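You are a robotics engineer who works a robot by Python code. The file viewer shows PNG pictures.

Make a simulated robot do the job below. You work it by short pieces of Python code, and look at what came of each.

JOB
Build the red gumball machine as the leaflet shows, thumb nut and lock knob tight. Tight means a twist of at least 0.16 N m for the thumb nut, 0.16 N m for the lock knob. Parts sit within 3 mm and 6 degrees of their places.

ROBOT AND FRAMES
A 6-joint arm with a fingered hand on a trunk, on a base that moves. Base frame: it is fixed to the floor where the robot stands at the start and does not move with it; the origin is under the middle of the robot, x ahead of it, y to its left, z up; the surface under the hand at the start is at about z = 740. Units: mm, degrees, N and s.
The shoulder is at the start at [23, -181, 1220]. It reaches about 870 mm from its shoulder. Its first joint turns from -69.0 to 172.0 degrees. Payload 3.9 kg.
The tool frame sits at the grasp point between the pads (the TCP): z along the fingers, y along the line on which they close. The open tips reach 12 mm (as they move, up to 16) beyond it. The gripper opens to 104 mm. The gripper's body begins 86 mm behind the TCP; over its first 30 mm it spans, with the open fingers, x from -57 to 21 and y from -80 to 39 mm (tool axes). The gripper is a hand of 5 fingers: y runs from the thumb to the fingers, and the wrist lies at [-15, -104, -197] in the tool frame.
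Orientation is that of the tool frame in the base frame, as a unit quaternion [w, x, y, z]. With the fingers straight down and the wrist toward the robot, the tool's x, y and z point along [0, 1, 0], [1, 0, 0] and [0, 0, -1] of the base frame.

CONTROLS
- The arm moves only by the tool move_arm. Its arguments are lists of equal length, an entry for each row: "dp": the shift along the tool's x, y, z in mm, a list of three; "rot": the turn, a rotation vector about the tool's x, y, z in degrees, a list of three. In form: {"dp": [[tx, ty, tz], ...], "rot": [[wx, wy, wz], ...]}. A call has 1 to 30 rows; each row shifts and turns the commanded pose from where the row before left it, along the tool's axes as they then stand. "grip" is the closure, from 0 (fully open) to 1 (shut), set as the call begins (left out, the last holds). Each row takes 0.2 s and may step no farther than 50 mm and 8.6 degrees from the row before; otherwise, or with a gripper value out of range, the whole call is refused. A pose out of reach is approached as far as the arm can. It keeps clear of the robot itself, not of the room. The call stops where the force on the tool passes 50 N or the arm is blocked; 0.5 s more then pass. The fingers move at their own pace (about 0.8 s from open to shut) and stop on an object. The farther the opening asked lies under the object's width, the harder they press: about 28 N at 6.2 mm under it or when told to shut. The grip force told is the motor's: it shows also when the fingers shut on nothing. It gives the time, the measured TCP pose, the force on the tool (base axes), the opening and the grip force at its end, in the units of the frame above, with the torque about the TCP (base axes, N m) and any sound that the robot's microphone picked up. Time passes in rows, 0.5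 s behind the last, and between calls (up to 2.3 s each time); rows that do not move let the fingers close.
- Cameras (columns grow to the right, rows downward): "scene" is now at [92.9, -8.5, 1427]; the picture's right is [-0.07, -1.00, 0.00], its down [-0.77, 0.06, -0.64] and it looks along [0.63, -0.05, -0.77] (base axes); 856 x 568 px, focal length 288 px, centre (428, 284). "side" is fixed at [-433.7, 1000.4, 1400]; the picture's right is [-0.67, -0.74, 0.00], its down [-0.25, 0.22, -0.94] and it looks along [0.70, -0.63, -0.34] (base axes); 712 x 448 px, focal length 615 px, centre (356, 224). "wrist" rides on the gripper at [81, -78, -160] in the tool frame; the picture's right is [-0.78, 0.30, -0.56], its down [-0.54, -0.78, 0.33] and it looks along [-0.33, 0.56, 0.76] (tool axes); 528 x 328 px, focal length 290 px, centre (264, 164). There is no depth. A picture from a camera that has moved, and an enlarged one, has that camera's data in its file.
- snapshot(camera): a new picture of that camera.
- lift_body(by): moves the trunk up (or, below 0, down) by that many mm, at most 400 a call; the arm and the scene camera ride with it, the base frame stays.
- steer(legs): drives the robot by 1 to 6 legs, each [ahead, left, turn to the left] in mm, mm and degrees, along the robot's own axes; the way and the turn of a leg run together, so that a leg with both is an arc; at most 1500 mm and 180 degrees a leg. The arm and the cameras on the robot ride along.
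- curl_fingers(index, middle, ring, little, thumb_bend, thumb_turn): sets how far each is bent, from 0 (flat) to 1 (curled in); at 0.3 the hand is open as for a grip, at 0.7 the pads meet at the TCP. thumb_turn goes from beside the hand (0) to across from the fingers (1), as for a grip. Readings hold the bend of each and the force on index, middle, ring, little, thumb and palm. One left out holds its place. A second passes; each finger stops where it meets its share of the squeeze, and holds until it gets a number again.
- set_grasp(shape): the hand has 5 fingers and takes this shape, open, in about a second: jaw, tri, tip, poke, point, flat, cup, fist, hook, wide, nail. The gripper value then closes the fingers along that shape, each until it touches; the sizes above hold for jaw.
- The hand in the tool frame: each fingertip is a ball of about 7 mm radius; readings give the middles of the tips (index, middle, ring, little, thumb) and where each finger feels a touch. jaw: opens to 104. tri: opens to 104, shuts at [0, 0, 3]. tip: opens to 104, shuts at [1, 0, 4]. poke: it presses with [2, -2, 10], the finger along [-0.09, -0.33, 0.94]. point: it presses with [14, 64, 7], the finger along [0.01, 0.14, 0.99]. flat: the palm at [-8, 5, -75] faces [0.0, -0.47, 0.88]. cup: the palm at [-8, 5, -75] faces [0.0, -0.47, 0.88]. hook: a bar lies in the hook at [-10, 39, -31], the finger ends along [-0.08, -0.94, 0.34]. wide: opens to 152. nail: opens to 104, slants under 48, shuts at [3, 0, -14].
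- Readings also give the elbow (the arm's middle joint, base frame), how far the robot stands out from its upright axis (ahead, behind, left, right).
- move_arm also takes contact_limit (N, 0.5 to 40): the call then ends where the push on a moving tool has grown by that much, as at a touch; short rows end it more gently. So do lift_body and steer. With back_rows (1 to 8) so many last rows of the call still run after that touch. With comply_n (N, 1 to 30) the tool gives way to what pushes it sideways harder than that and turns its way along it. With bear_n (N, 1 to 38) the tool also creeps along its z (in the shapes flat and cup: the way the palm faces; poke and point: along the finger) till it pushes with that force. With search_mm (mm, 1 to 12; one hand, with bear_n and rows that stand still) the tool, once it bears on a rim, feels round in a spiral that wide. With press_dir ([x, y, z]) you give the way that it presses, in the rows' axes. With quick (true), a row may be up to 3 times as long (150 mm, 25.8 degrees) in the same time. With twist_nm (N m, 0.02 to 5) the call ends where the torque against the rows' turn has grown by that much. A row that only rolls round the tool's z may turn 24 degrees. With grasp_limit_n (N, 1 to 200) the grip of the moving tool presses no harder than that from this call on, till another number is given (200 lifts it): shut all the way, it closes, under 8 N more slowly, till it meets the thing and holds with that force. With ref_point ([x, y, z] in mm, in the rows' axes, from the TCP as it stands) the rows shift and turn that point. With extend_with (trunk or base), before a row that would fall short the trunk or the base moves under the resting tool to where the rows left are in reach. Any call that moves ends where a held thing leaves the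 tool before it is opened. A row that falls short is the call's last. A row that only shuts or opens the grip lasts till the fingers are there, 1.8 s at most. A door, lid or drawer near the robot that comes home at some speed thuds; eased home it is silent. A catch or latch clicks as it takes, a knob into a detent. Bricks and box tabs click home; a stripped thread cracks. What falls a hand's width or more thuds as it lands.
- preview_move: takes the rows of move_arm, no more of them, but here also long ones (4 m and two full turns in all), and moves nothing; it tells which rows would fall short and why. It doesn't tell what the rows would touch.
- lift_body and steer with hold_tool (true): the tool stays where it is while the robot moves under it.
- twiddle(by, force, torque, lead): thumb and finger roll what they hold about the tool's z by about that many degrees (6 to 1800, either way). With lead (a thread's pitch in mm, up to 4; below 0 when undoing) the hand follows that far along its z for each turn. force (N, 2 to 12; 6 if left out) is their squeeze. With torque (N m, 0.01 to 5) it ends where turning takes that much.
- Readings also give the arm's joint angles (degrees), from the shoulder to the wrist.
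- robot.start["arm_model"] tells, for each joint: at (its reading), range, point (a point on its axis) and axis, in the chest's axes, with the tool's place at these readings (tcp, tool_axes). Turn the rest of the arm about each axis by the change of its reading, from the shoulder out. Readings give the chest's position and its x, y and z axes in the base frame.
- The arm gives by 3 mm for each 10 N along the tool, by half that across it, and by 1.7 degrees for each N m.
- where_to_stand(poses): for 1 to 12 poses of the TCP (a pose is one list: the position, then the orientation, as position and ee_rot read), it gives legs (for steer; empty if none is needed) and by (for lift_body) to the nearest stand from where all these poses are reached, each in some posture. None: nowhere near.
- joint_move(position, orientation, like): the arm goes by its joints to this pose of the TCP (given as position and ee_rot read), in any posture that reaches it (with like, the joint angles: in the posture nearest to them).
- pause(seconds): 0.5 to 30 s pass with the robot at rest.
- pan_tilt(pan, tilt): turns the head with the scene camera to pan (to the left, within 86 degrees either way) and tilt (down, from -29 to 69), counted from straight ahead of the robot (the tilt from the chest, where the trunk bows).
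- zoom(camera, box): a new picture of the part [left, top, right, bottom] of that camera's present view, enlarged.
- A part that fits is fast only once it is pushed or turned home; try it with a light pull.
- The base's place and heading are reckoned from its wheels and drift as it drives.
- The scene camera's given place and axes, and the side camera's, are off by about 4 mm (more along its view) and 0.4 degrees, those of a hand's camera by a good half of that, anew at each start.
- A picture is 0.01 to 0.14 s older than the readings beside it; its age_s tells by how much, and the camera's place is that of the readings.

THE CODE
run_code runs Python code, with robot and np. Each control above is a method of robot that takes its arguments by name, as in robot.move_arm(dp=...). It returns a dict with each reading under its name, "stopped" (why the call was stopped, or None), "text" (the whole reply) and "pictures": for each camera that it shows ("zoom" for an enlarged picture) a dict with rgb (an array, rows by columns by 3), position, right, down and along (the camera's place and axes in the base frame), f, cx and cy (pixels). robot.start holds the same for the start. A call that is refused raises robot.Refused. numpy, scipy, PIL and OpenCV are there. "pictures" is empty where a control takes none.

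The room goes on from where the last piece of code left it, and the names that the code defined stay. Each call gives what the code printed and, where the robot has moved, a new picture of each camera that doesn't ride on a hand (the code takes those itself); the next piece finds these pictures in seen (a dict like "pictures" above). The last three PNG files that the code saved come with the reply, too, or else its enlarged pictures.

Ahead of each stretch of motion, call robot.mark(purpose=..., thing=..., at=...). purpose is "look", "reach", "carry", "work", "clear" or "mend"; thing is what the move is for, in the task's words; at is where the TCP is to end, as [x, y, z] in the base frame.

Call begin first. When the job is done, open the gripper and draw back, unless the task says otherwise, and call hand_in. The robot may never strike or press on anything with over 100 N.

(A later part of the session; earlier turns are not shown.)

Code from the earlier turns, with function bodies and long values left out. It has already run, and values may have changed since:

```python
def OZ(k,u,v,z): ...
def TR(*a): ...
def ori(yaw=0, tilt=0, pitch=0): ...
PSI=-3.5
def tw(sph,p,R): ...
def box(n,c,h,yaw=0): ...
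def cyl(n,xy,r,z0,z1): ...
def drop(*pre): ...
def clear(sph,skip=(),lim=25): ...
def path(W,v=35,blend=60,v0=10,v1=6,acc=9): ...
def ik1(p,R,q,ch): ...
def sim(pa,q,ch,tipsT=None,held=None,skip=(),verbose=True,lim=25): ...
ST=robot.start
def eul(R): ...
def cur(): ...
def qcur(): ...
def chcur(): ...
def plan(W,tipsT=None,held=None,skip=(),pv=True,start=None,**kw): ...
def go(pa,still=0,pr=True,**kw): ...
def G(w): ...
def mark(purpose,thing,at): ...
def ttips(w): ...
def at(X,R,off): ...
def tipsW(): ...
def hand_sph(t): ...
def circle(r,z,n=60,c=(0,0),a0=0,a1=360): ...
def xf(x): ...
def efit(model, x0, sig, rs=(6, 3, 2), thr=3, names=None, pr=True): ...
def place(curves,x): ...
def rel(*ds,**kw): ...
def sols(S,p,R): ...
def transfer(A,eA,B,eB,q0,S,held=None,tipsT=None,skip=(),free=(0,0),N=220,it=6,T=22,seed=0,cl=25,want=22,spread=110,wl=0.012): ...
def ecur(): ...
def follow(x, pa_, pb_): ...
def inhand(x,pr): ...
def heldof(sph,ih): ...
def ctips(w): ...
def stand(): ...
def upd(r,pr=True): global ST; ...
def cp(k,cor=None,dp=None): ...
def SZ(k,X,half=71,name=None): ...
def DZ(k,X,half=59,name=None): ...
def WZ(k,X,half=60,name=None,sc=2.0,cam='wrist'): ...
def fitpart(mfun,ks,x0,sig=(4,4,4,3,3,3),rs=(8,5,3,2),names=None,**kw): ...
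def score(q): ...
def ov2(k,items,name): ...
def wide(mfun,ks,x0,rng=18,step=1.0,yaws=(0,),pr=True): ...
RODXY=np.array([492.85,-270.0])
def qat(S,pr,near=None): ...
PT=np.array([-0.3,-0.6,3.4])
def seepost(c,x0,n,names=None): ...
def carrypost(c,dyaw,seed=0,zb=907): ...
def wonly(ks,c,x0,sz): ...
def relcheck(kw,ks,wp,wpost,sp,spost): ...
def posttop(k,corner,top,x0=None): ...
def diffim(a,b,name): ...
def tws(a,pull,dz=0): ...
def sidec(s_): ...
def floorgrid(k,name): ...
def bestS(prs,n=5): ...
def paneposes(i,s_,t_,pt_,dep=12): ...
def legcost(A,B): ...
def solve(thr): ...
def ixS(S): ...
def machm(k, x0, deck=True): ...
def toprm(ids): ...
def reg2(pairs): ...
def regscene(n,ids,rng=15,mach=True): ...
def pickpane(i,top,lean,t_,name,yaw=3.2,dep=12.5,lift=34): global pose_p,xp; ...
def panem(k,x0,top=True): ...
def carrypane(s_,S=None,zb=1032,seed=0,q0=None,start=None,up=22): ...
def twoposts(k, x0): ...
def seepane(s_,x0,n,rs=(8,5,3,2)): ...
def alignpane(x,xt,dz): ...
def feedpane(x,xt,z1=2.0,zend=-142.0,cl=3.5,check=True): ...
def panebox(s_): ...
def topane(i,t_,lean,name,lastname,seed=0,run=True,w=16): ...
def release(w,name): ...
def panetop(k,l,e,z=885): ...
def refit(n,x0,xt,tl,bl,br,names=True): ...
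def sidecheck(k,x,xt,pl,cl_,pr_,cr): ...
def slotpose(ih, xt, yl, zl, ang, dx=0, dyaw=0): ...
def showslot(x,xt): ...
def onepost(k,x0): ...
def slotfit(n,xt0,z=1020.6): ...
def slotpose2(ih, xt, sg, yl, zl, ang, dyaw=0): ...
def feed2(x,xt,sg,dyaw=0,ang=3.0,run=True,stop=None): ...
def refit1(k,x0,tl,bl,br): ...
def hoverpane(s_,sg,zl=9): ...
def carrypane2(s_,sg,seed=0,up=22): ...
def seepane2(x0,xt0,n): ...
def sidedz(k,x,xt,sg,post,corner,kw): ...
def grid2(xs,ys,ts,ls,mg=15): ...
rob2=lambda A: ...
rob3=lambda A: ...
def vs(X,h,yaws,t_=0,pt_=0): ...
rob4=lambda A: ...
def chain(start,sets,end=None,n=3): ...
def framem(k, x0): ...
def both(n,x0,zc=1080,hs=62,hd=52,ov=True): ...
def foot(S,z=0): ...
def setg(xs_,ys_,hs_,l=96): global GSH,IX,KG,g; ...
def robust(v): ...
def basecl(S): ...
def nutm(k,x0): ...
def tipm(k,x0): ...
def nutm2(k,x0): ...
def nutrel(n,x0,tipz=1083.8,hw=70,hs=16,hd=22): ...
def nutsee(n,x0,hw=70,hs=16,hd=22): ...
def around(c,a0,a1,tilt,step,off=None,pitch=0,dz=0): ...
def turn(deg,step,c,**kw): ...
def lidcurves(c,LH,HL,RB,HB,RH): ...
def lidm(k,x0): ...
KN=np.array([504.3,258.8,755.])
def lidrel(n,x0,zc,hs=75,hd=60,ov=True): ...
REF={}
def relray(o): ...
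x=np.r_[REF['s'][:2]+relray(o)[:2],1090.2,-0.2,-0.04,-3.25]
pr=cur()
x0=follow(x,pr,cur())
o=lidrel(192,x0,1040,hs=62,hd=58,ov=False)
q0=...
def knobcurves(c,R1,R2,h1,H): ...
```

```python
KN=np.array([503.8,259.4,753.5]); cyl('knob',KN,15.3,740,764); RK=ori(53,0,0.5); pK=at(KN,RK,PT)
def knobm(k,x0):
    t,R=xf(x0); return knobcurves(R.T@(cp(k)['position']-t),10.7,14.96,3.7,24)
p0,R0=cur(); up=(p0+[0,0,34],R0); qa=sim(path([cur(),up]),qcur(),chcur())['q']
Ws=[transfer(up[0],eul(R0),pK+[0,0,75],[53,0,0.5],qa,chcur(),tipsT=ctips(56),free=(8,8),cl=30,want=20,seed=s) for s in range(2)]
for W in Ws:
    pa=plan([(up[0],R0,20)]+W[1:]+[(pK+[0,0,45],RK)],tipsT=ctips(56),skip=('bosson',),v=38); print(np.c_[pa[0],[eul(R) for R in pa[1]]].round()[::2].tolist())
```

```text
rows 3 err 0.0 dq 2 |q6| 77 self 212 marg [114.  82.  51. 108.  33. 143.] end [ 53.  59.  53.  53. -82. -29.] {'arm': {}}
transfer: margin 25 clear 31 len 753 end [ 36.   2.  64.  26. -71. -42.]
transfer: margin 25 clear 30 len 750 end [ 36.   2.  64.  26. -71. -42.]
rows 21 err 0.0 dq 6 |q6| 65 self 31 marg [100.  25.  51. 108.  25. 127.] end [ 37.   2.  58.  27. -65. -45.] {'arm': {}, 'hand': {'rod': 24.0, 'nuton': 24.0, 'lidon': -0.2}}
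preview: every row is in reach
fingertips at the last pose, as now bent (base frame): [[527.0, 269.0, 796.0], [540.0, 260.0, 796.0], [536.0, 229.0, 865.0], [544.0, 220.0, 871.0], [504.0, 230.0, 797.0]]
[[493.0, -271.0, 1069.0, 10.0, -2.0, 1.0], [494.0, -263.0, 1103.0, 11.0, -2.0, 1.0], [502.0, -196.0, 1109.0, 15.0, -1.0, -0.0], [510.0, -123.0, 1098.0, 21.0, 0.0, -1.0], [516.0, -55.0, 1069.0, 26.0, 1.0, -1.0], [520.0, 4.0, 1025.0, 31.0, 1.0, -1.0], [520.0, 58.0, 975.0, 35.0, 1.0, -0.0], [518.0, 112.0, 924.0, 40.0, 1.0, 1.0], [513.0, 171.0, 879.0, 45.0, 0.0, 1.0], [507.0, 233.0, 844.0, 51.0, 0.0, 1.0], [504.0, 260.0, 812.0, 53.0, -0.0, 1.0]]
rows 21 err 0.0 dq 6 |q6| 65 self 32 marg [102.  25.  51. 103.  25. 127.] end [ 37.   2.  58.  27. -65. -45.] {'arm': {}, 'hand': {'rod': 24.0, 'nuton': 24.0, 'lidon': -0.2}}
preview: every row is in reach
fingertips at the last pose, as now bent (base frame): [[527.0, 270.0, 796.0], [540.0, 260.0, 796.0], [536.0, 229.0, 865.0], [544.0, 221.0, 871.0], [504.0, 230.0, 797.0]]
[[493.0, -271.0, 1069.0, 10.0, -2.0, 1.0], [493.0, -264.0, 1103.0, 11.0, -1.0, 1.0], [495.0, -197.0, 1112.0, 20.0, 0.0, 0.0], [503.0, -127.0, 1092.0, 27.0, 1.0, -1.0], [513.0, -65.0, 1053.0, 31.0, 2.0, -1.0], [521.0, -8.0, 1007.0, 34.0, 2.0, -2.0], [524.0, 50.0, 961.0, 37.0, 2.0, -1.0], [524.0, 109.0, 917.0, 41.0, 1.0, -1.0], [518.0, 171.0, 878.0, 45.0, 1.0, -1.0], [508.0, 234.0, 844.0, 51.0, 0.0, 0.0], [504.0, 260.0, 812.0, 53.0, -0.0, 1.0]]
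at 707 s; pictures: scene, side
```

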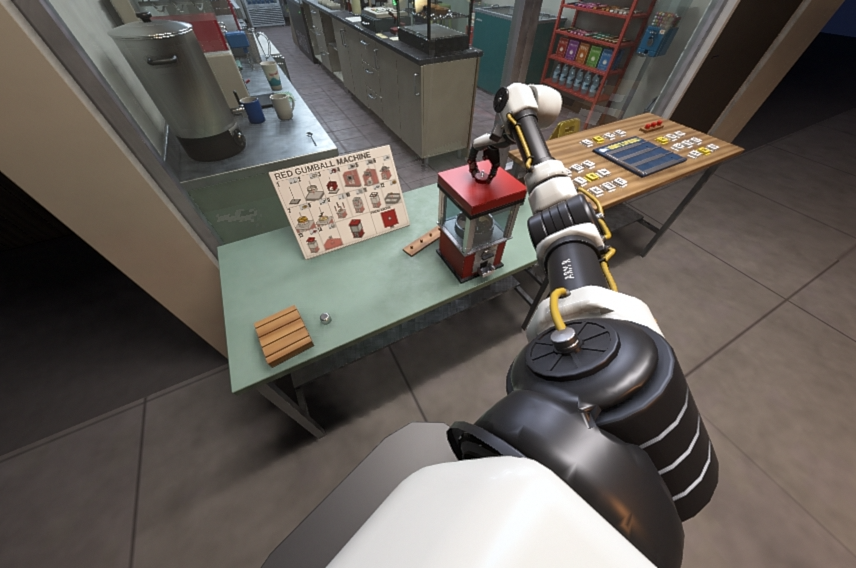

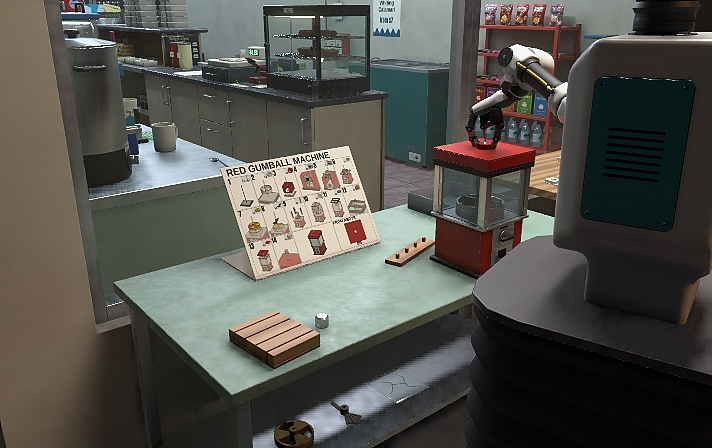

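```python
r=upd(robot.move_arm(dp=[[0,0,1.3]],rot=[[0,0,0]]))
release(54,'red lid'); mark('reach','lock knob',pK)
p0,R0=cur(); pa=path([cur(),(p0+[0,0,37],R0,20)]+Ws[0][1:]+[(pK+[0,0,45],RK)],v=38); go(pa)
upd(robot.set_grasp(shape='tip'))
XL=np.r_[REF['s'][:2],1054.6,0,0,PSI]; SZ('s194',[*RODXY,1040],half=62); DZ('d194',[*RODXY,1040],half=58)
for k,nm in (('s194','o1.png'),('d194','o2.png')): fitpart(lidm,[k],XL,(2,2,1,1,1,1),rs=(6,4,3,2),names={k:nm})
KT=np.r_[KN[:2],764,0,0,0]; WZ('w194',KT[:3],half=70); x=wide(knobm,['w194'],KT,8); x=fitpart(knobm,['w194'],x,(3,3,1,.05,.05,.05),rs=(6,4,3,2),names={'w194':'o3.png'})
```

```text
t 706.9 p [ 492.9 -271.1 1069.2] ytp [10.3 -1.7  1.3] F [0.9, 0.4, -1.1] M [-0.01, -0.02, 0.01] w 29.6 ff [8.1, 7.0, 0.0, 0.1, 12.8, 0.0]  
t 708.5 p [ 492.5 -270.8 1068.9] ytp [10.3 -1.8  1.1] F [0.1, -0.3, 1.8] M [-0.01, 0.11, 0.01] w 55.7 ff [0.1, 0.0, 0.0, 0.0, 1.9, 0.0]  {'mean force': [0.21, 0.0, 0.61]}
t 713.9 p [505.9 261.1 801.8] ytp [52.7  0.2  0.5] F [-0.7, 0.3, -0.2] M [-0.03, 0.0, -0.02] w 53.6 ff [0.0, 0.0, 0.0, 0.1, 0.0, 0.1]  
t 714.8 p [505.7 260.9 801.3] ytp [52.7  0.2  0.5] F [-0.4, 0.7, 0.0] M [-0.01, -0.02, 0.03] w 97.9 ff [0.0, 0.0, 0.0, 0.0, 0.0, 0.1]  
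fit [ 491.27 -270.43 1056.16    0.07    0.01   -3.68] sd [0.58 0.54 0.46 0.06 0.05 0.07] n 116 inl 0.86
fit [ 492.67 -270.07 1055.35   -0.03   -0.04   -3.63] sd [1.07 1.48 0.41 0.04 0.04 0.13] n 112 inl 0.90
wide [503.8 258.4 764.    0.    0.    0. ] score 2.06 next 0.87
fit [504.03 257.99 764.05   0.    -0.01   0.  ] sd [0.24 0.06 0.47 0.05 0.05 0.05] n 60 inl 0.65
at 715 s; pictures: scene, side, o1.png, o2.png, o3.png
```

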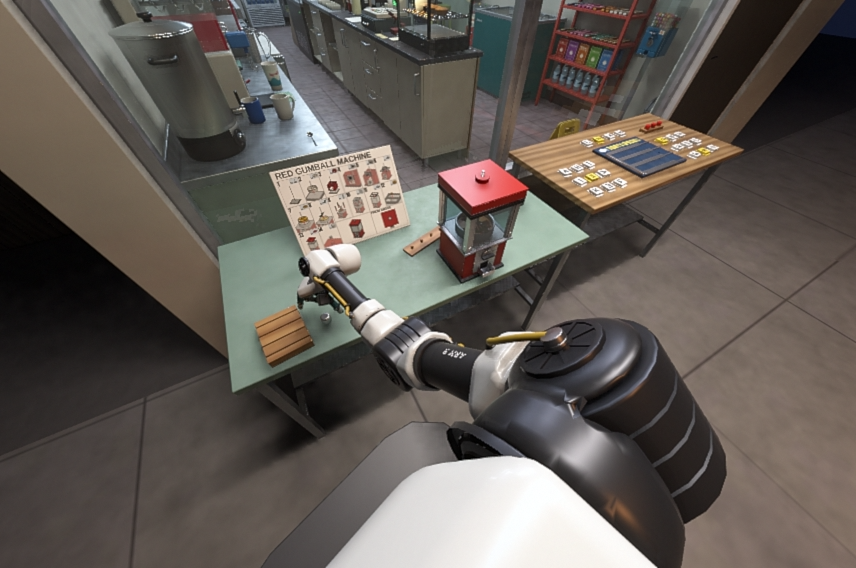

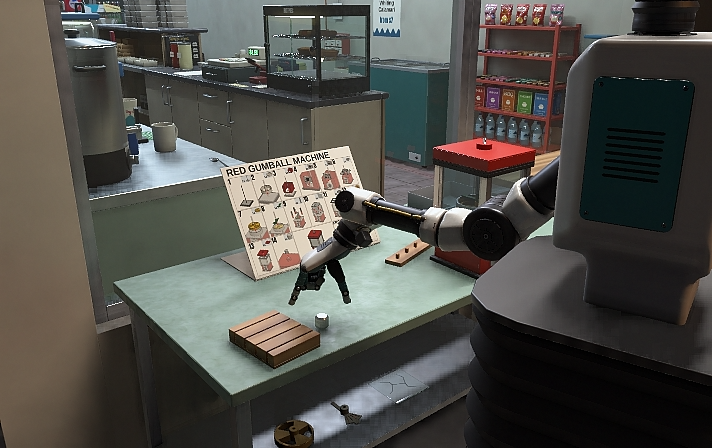

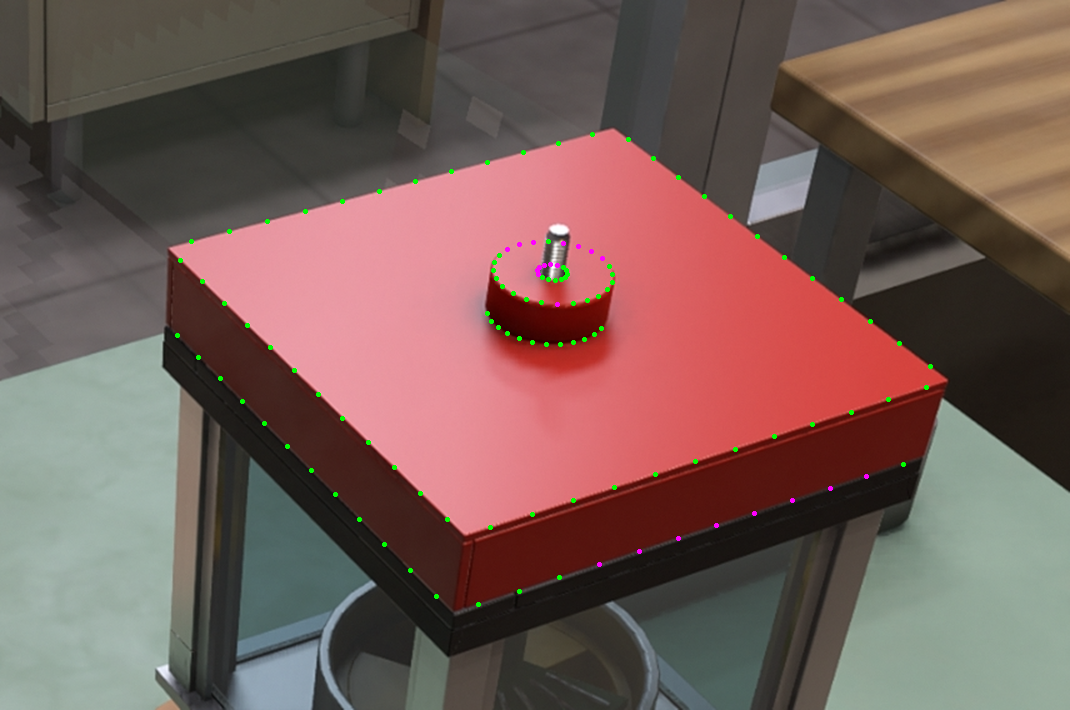

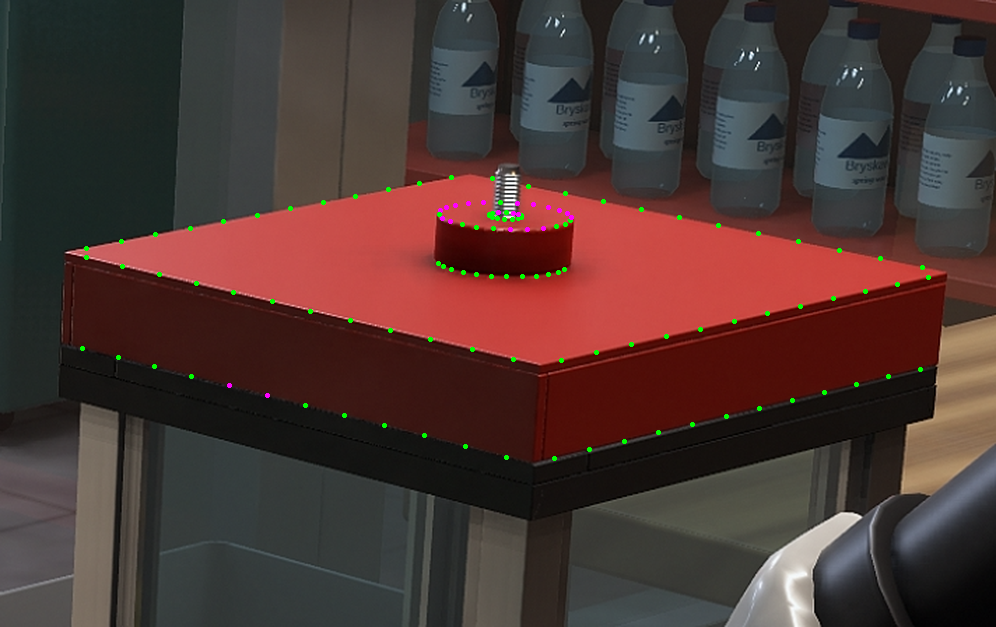

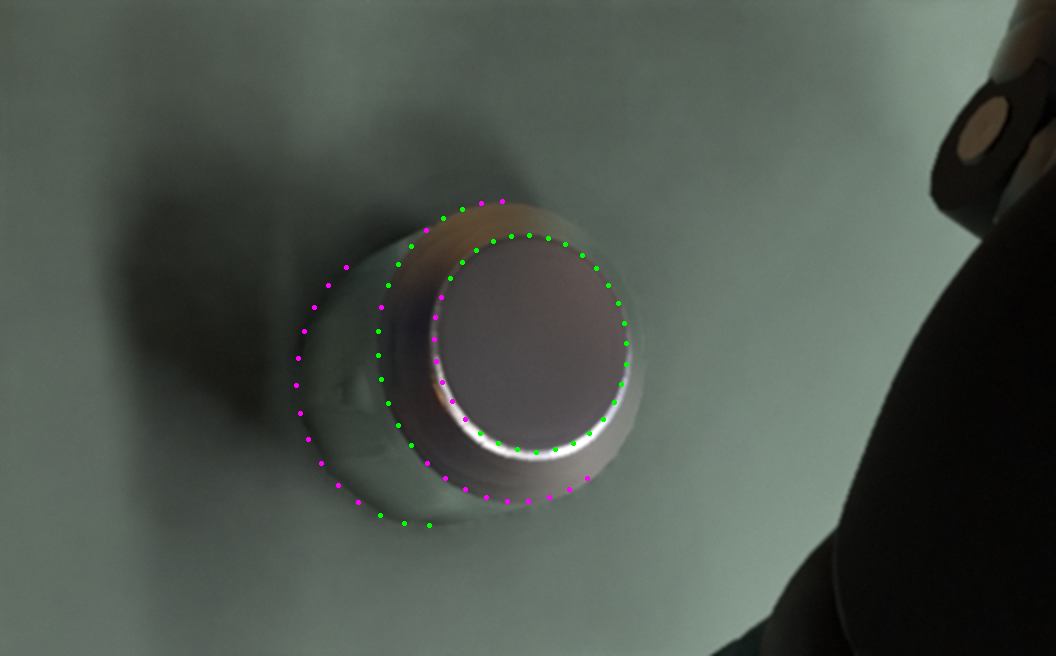

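```python
pg=at([x[0],x[1]-0.1,753.3],RK,[-1.0,-1.3,3.4]); print(pg-cur()[0])
r=go(path([cur(),(pg+[0,0,22],RK,10),(pg,RK)],v=11,v0=5,v1=3,acc=3),grip=G(46),contact_limit=4)
print(tipsW()[[0,4]].round(1))
WZ('w195',KT[:3],half=80); x=wide(knobm,['w195'],x,4,.5); x=fitpart(knobm,['w195'],x,(3,3,1,.05,.05,.05),rs=(6,4,3,2),names={'w195':'o3.png'}); print(inhand(x,cur())[0]); DZ('d195',KN,half=24,name='a.png'); SZ('s195',KN,half=16,name='b.png')
```

```text
[ -1.7   -1.41 -44.59]
t 717.2 p [505.5 258.3 756.9] ytp [53.3 -0.2  0.5] F [-0.1, 0.1, -0.4] M [0.02, 0.02, 0.0] w 45.6 ff [0.0, 0.1, 0.1, 0.1, 0.0, 0.1]  
[[522.3 282.3 753.1]
 [486.5 233.3 753.2]]
wide [503.53 257.49 764.05   0.    -0.01   0.  ] score 2.45 next 1.00
fit [502.42 257.14 766.1    0.    -0.02   0.  ] sd [0.28 0.08 0.4  0.05 0.05 0.05] n 63 inl 0.65
[ 1.76 -2.68 -9.23]
at 717 s; pictures: scene, side, o3.png, a.png, b.png
```

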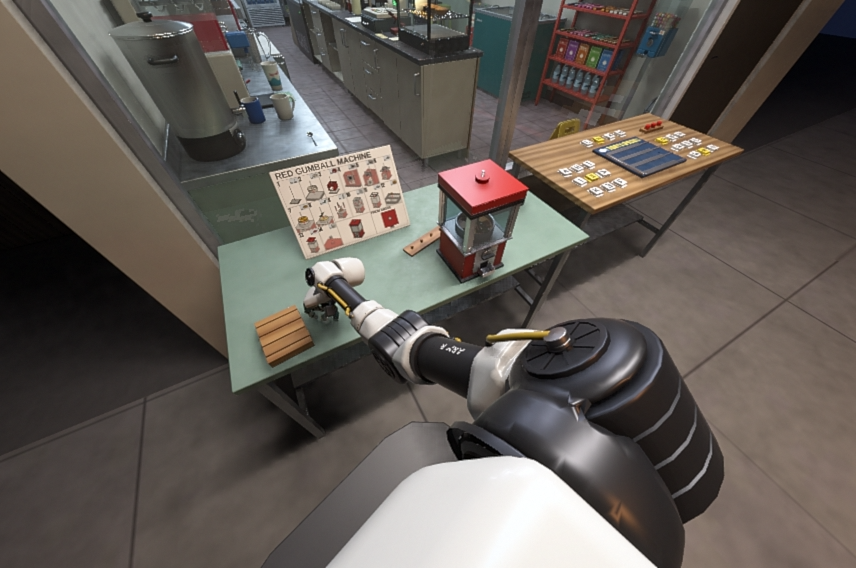

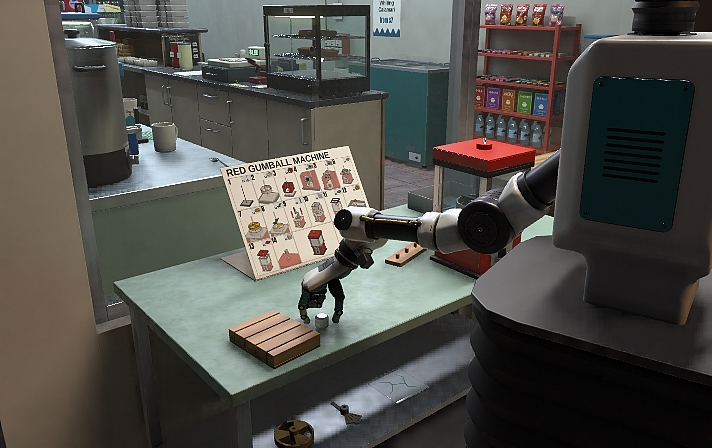

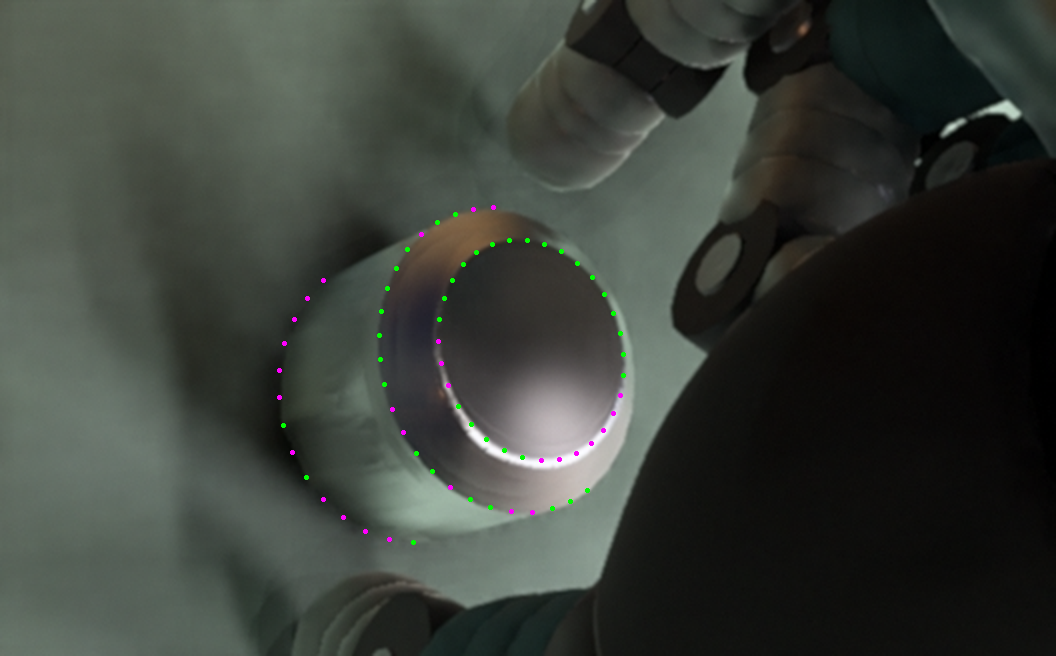

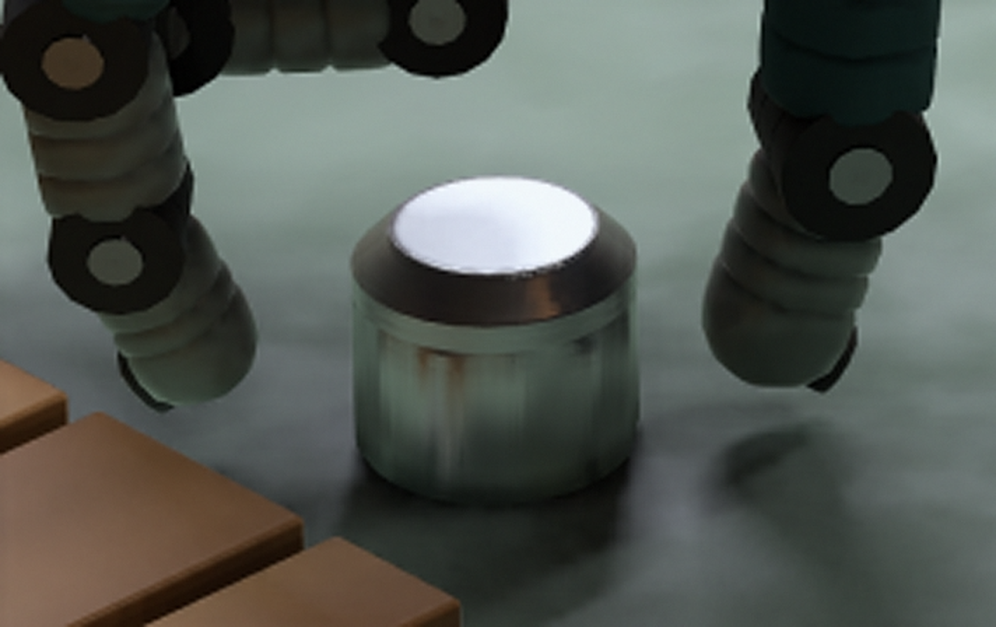

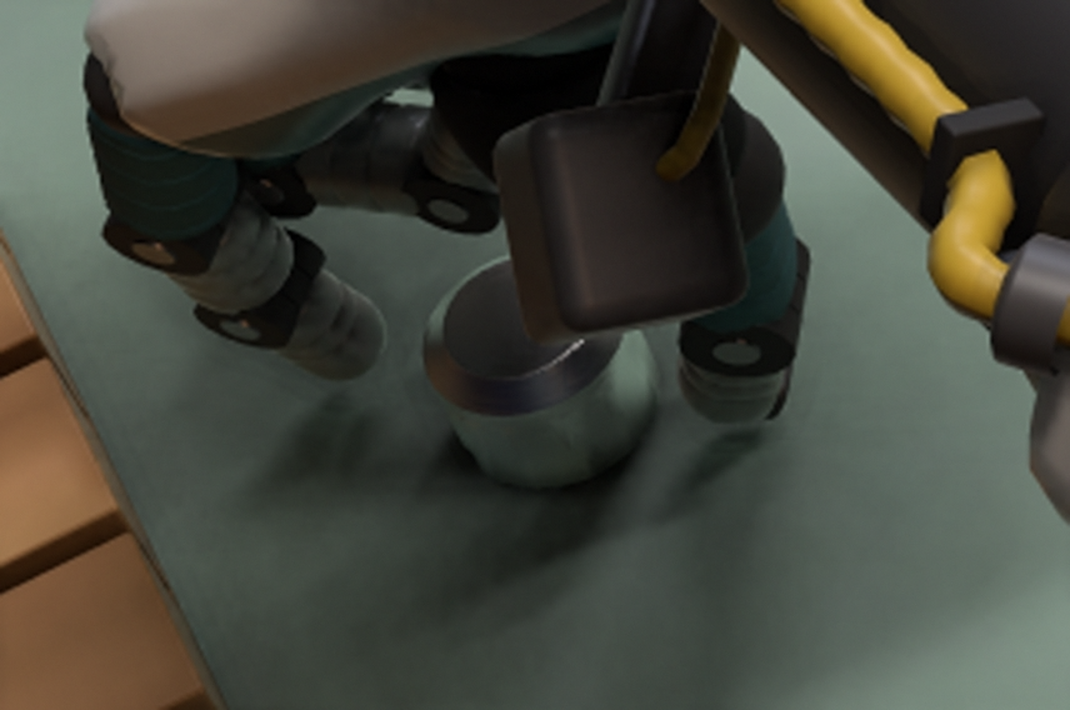

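```python
r=upd(robot.move_arm(dp=[[1.2,-0.3,-0.5]]+[[0,0,0]]*6,rot=[[0,0,0]]*7,grip=1.0,grasp_limit_n=8)); print(ST.get('touch'),np.round(ST['fingertips'],1).tolist())
if min(ST['finger forces'][0],ST['finger forces'][4])>3:
    mark('carry','lock knob',[*RODXY,1086]); drop('knob'); pr=cur()
    r=go(rel([0,0,50],v=12,v0=4,v1=8,acc=3)); print(ST.get('touch'))
    x0=follow(np.r_[503.6,257.5,764,0,0,0],pr,cur()); WZ('w196',x0[:3],half=80); x=wide(knobm,['w196'],x0,4,.5); x=fitpart(knobm,['w196'],x,(2,2,.5,3,3,.05),rs=(6,4,3,2),names={'w196':'o1.png'}); print(inhand(x,cur())[0])
    DZ('d196',x0[:3]-[0,0,10],half=22); xd=wide(knobm,['d196'],x0,5,.5); xd=fitpart(knobm,['d196'],xd,(1,1,2,3,3,.05),rs=(6,4,3,2),names={'d196':'o2.png'})
```

```text
t 719.0 p [503.2 259.6 756.7] ytp [53.2 -0.2  0.5] F [0.5, -0.2, -0.4] M [0.03, 0.0, 0.01] w 22.8 ff [7.5, 0.1, 0.0, 0.0, 7.3, 0.0]  {'mean force': [0.01, 0.09, 0.07]}
[[0.6, 13.1, 3.8], None, None, None, [-0.4, -14.5, 2.6]] [[0.0, 18.2, 4.8], [-9.1, -2.9, -53.9], [-24.4, -6.7, -61.8], [-35.9, -7.7, -67.8], [0.1, -20.4, 3.4]]
t 720.6 p [503.5 259.  807.4] ytp [53.2 -0.2  0.5] F [0.4, -0.1, 0.0] M [0.02, 0.03, -0.01] w 22.8 ff [7.3, 0.1, 0.0, 0.0, 7.2, 0.0]  
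[[0.4, 13.5, 3.9], None, None, None, [0.1, -13.1, 2.0]]
wide [504.83 257.91 814.7    0.    -0.    -0.  ] score 2.31 next 1.01
fit [504.21 258.08 815.45  -1.67  -0.02   0.  ] sd [0.29 0.07 0.43 0.45 0.43 0.05] n 56 inl 0.71
[-1.18 -0.23 -8.05]
wide [504.33 260.41 814.7    0.    -0.    -0.  ] score 2.88 next 0.80
fit [503.89 261.01 815.15  -0.74   0.79   0.  ] sd [0.96 0.76 0.6  0.17 0.16 0.05] n 63 inl 0.68
at 721 s; pictures: scene, side, o1.png, o2.png
```

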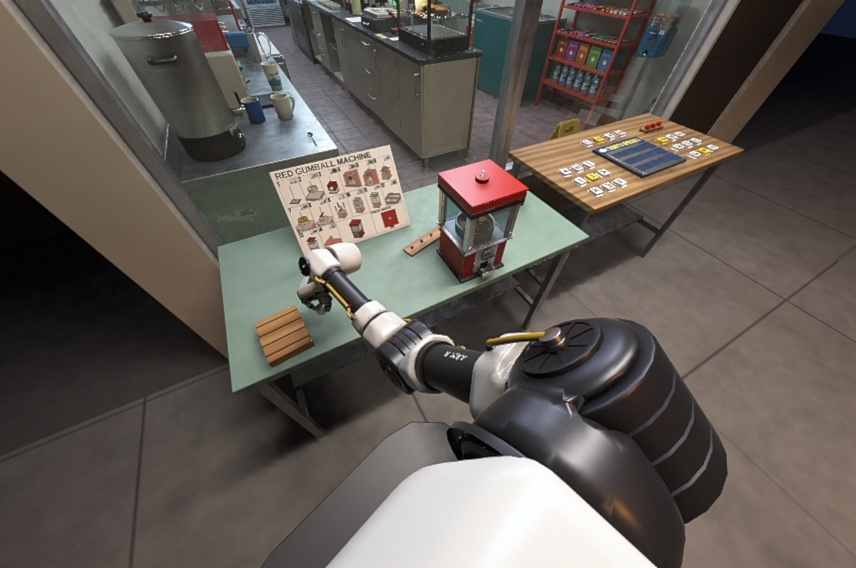

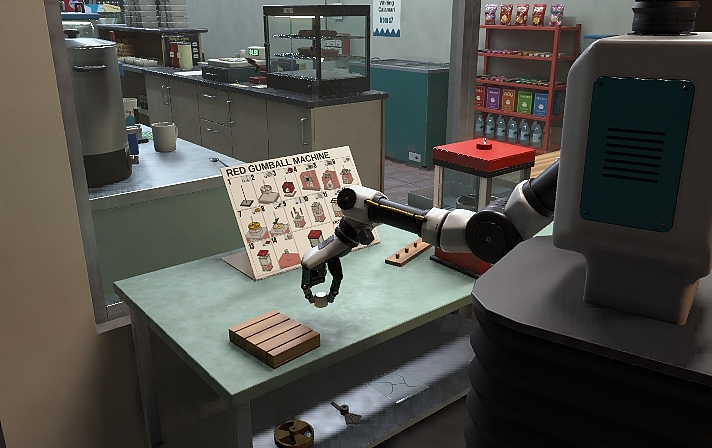

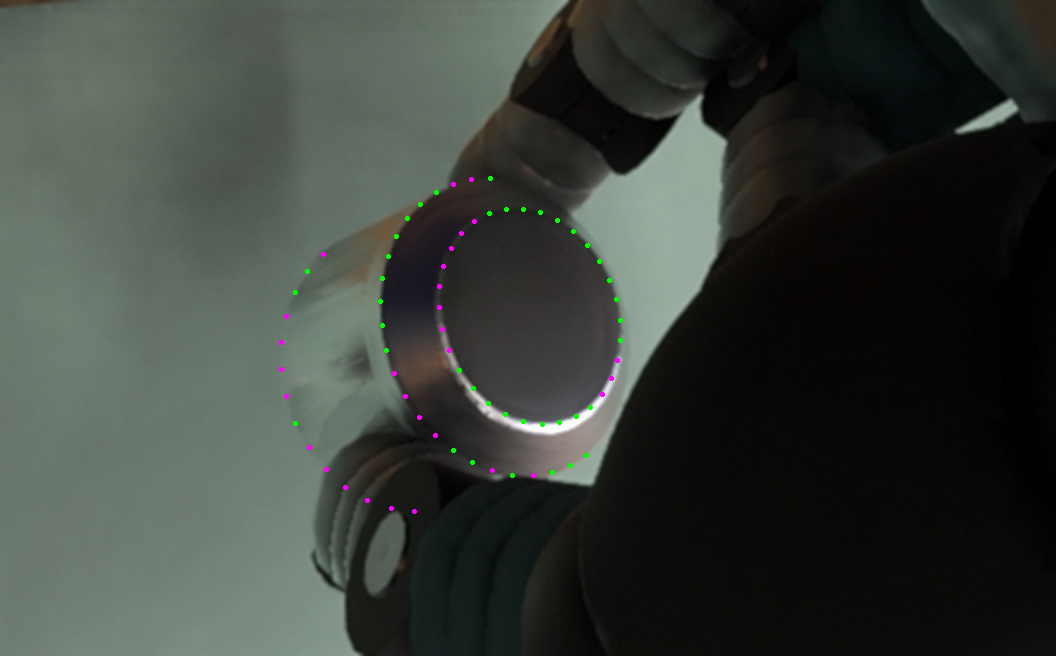

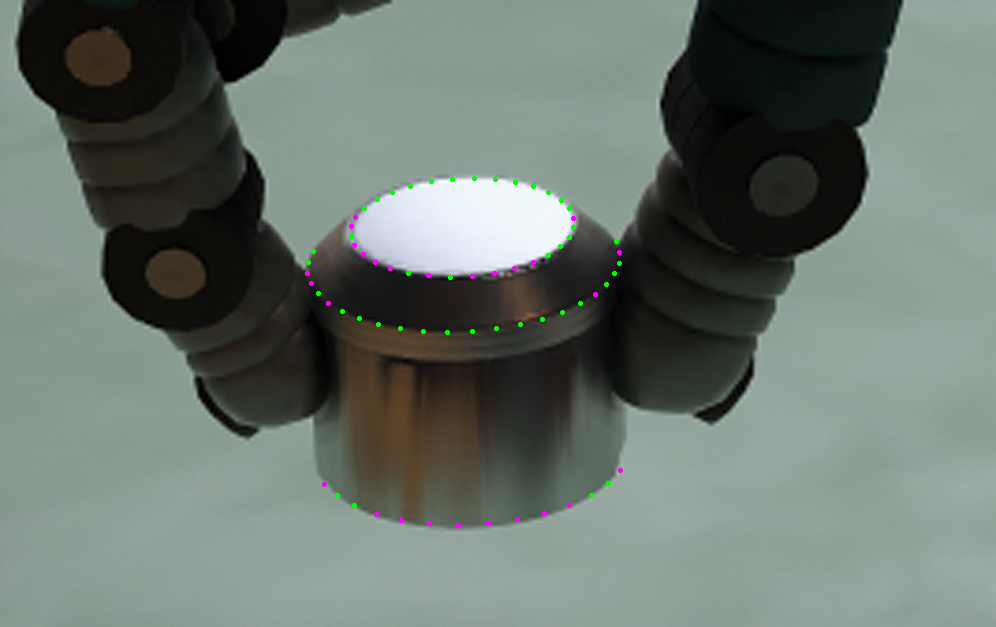

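```python
x=np.r_[504.0,258.1,815.1,-0.9,0.6,0]; ihk=inhand(x,cur()); held=heldof(np.array([[0,0,-12,19.]]),ihk)
RS=ori(8,0,0.5); q_=qat(stand(),(np.r_[RODXY,1100],RS))
for a in (-40,-25,-10,0,8,16,24,32):
    R=ori(a,0,0); print(a,[(float(score(ik1(np.r_[RODXY,z],R,q_,chcur())[0][None])[0][0].round()),round(ik1(np.r_[RODXY,z],R,q_,chcur())[1],1)) for z in (1085,1125)])
pH=np.r_[REF['s'][:2]+[1,1],1114]
Ws=[transfer(cur()[0],ecur(),pH+[0,0,18],[8,0,0.5],qcur(),chcur(),held=held,free=(5,5),cl=32,want=20,seed=s) for s in range(2)]
for W in Ws:
    pa=plan(W[1:-1]+[(W[-1][0],W[-1][1],25),(pH,RS)],held=held,v=36); print(np.c_[pa[0],[eul(R) for R in pa[1]]].round()[::2].tolist())
```

```text
-40 [(32.0, np.float64(0.0)), (27.0, np.float64(0.0))]
-25 [(36.0, np.float64(0.0)), (31.0, np.float64(0.0))]
-10 [(35.0, np.float64(0.0)), (32.0, np.float64(0.0))]
0 [(35.0, np.float64(0.0)), (31.0, np.float64(0.0))]
8 [(34.0, np.float64(0.0)), (29.0, np.float64(0.0))]
16 [(28.0, np.float64(0.0)), (25.0, np.float64(0.0))]
24 [(14.0, np.float64(8.4)), (16.0, np.float64(13.3))]
32 [(11.0, np.float64(35.6)), (11.0, np.float64(37.5))]
transfer: margin 23 clear 32 len 778 end [ 61.  57.  49.  47. -86. -29.]
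transfer: margin 25 clear 31 len 778 end [ 61.  57.  49.  47. -86. -29.]
rows 21 err 0.0 dq 4 |q6| 66 self 32 marg [102.  25.  47. 111.  23. 127.] end [ 58.  57.  50.  50. -84. -28.] {'arm': {}, 'hand': {'rod': 22.5}, 'held': {'rod': 6.7, 'bosson': 22.3}}
preview: every row is in reach
fingertips at the last pose, as now bent (base frame): [[502.0, -278.0, 1110.0], [482.0, -289.0, 1172.0], [481.0, -305.0, 1178.0], [481.0, -317.0, 1183.0], [464.0, -282.0, 1110.0]]
[[503.0, 259.0, 807.0, 53.0, -0.0, 1.0], [509.0, 227.0, 824.0, 51.0, 0.0, 0.0], [520.0, 170.0, 859.0, 48.0, 1.0, -1.0], [529.0, 115.0, 901.0, 46.0, 2.0, -1.0], [537.0, 63.0, 948.0, 45.0, 2.0, -1.0], [541.0, 11.0, 996.0, 43.0, 2.0, -1.0], [540.0, -42.0, 1042.0, 39.0, 2.0, -1.0], [533.0, -101.0, 1081.0, 34.0, 2.0, -0.0], [521.0, -164.0, 1110.0, 25.0, 1.0, 0.0], [505.0, -230.0, 1126.0, 15.0, 0.0, 0.0], [494.0, -271.0, 1124.0, 8.0, 0.0, 0.0]]
rows 21 err 0.0 dq 3 |q6| 66 self 32 marg [101.  25.  47. 114.  26. 127.] end [ 58.  57.  50.  50. -84. -28.] {'arm': {}, 'hand': {'rod': 22.5}, 'held': {'rod': 6.7, 'bosson': 22.3}}
preview: every row is in reach
fingertips at the last pose, as now bent (base frame): [[502.0, -278.0, 1109.0], [482.0, -289.0, 1172.0], [480.0, -306.0, 1178.0], [480.0, -318.0, 1183.0], [464.0, -282.0, 1110.0]]
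[[503.0, 259.0, 807.0, 53.0, -0.0, 1.0], [508.0, 227.0, 825.0, 51.0, -0.0, 0.0], [517.0, 171.0, 861.0, 47.0, -0.0, 0.0], [528.0, 117.0, 905.0, 43.0, 0.0, -0.0], [538.0, 64.0, 951.0, 39.0, 0.0, -0.0], [545.0, 12.0, 998.0, 35.0, 1.0, -0.0], [547.0, -44.0, 1042.0, 31.0, 1.0, -0.0], [542.0, -103.0, 1080.0, 25.0, 1.0, -0.0], [529.0, -166.0, 1108.0, 19.0, 1.0, -0.0], [509.0, -231.0, 1126.0, 12.0, 0.0, 0.0], [494.0, -271.0, 1124.0, 8.0, 0.0, 0.0]]
at 721 s; pictures: scene, side
```

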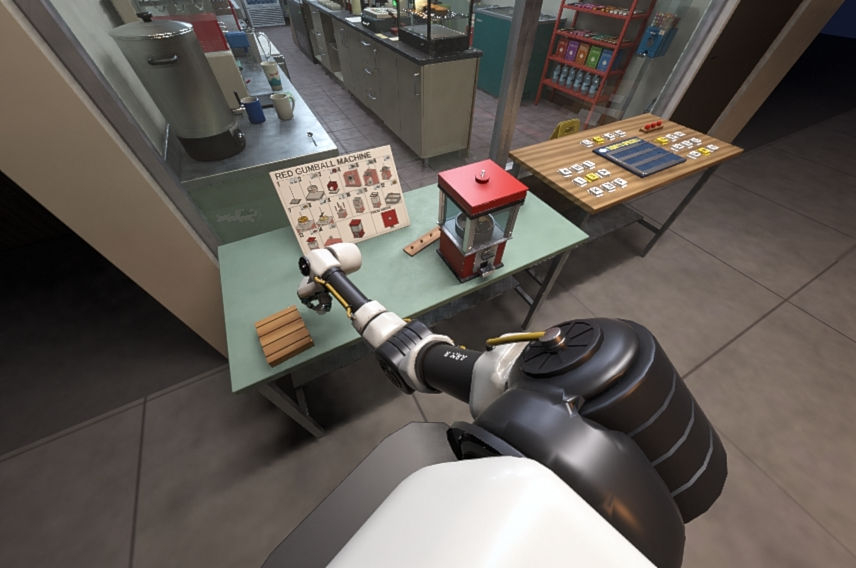

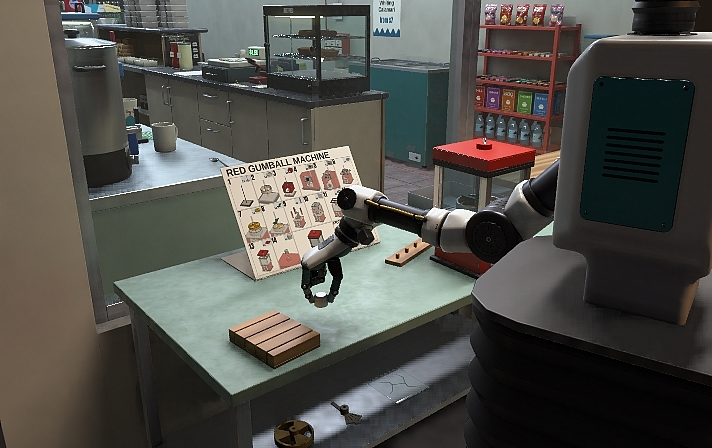

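```python
W=Ws[1]; pr=cur(); pa=path([cur()]+W[1:-1]+[(pH+[0,0,17],ori(7,0,0.5))],v=36); go(pa); print(ST.get('touch'))
x0=follow(x,pr,cur()); print(x0)
def knobrel(n,x0,tipz=1083.8,hw=90,hs=16,hd=24):
    zc=(x0[2]+tipz)/2; X=[*REF['s'][:2],zc]; WZ('w%d'%n,X,half=hw); SZ('s%d'%n,X,half=hs); DZ('d%d'%n,X,half=hd); out={}
    for c_,nm in zip('wsd',('o1.png','o2.png','o3.png')):
        k=c_+str(n); ref=REF.get(c_,REF['s']); xt=wide(tipm,[k],np.r_[ref[:2],tipz,0,0,0],3,.25,pr=False); xt=fitpart(tipm,[k],xt,(2,2,.01,.01,.01,.01),rs=(3,2),pr=False)
        xn=wide(knobm,[k],x0+np.r_[xt[:2]-REF['s'][:2],0,0,0,0]*(c_!='w'),4,.25,pr=False); xn=fitpart(knobm,[k],xn,(1,1,.7,3,3,.01),rs=(5,4,3,2),pr=False)
        ov2(k,[(knobm,xn),(tipm,xt)],nm); print(c_,'tip',xt[:3].round(2),'knob',xn.round(2),'rel',(xn-xt)[:3].round(2)); out[c_]=(xt,xn)
    A=np.zeros((3,3));b=np.zeros(3)
    for c_ in 'wsd':
        xt,xn=out[c_]; d_=xn[:3]-cp(c_+str(n))['position']; d_/=np.linalg.norm(d_); Pm=np.eye(3)-np.outer(d_,d_); A+=Pm; b+=Pm@(xn-xt)[:3]
    out['rel']=np.linalg.solve(A,b); print('rel',out['rel'])
    return out
o=knobrel(197,x0)
```

```text
t 725.9 p [ 492.2 -269.4 1130.5] ytp [6.8 0.1 0.5] F [-0.5, 0.3, -0.6] M [0.01, -0.01, -0.02] w 22.9 ff [7.3, 0.0, 0.0, 0.0, 7.2, 0.1]  
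[[0.1, 13.8, 4.4], None, None, None, [-1.4, -14.3, 2.5]]
[ 491.9  -270.41 1138.2     0.12    1.16  -46.36]
w tip [ 491.19 -271.81 1083.8 ] knob [ 493.04 -272.4  1138.42   -0.97    1.9   -46.36] rel [ 1.85 -0.59 54.62]
s tip [ 492.9 -271.5 1083.8] knob [ 492.98 -270.9  1139.2    -0.43   -0.87  -46.36] rel [ 0.08  0.6  55.4 ]
d tip [ 493.99 -272.37 1083.8 ] knob [ 497.18 -273.8  1138.54   -0.94    1.77  -46.36] rel [ 3.18 -1.43 54.74]
rel [ 1.89 -0.52 54.72]
at 726 s; pictures: scene, side, o1.png, o2.png, o3.png
```

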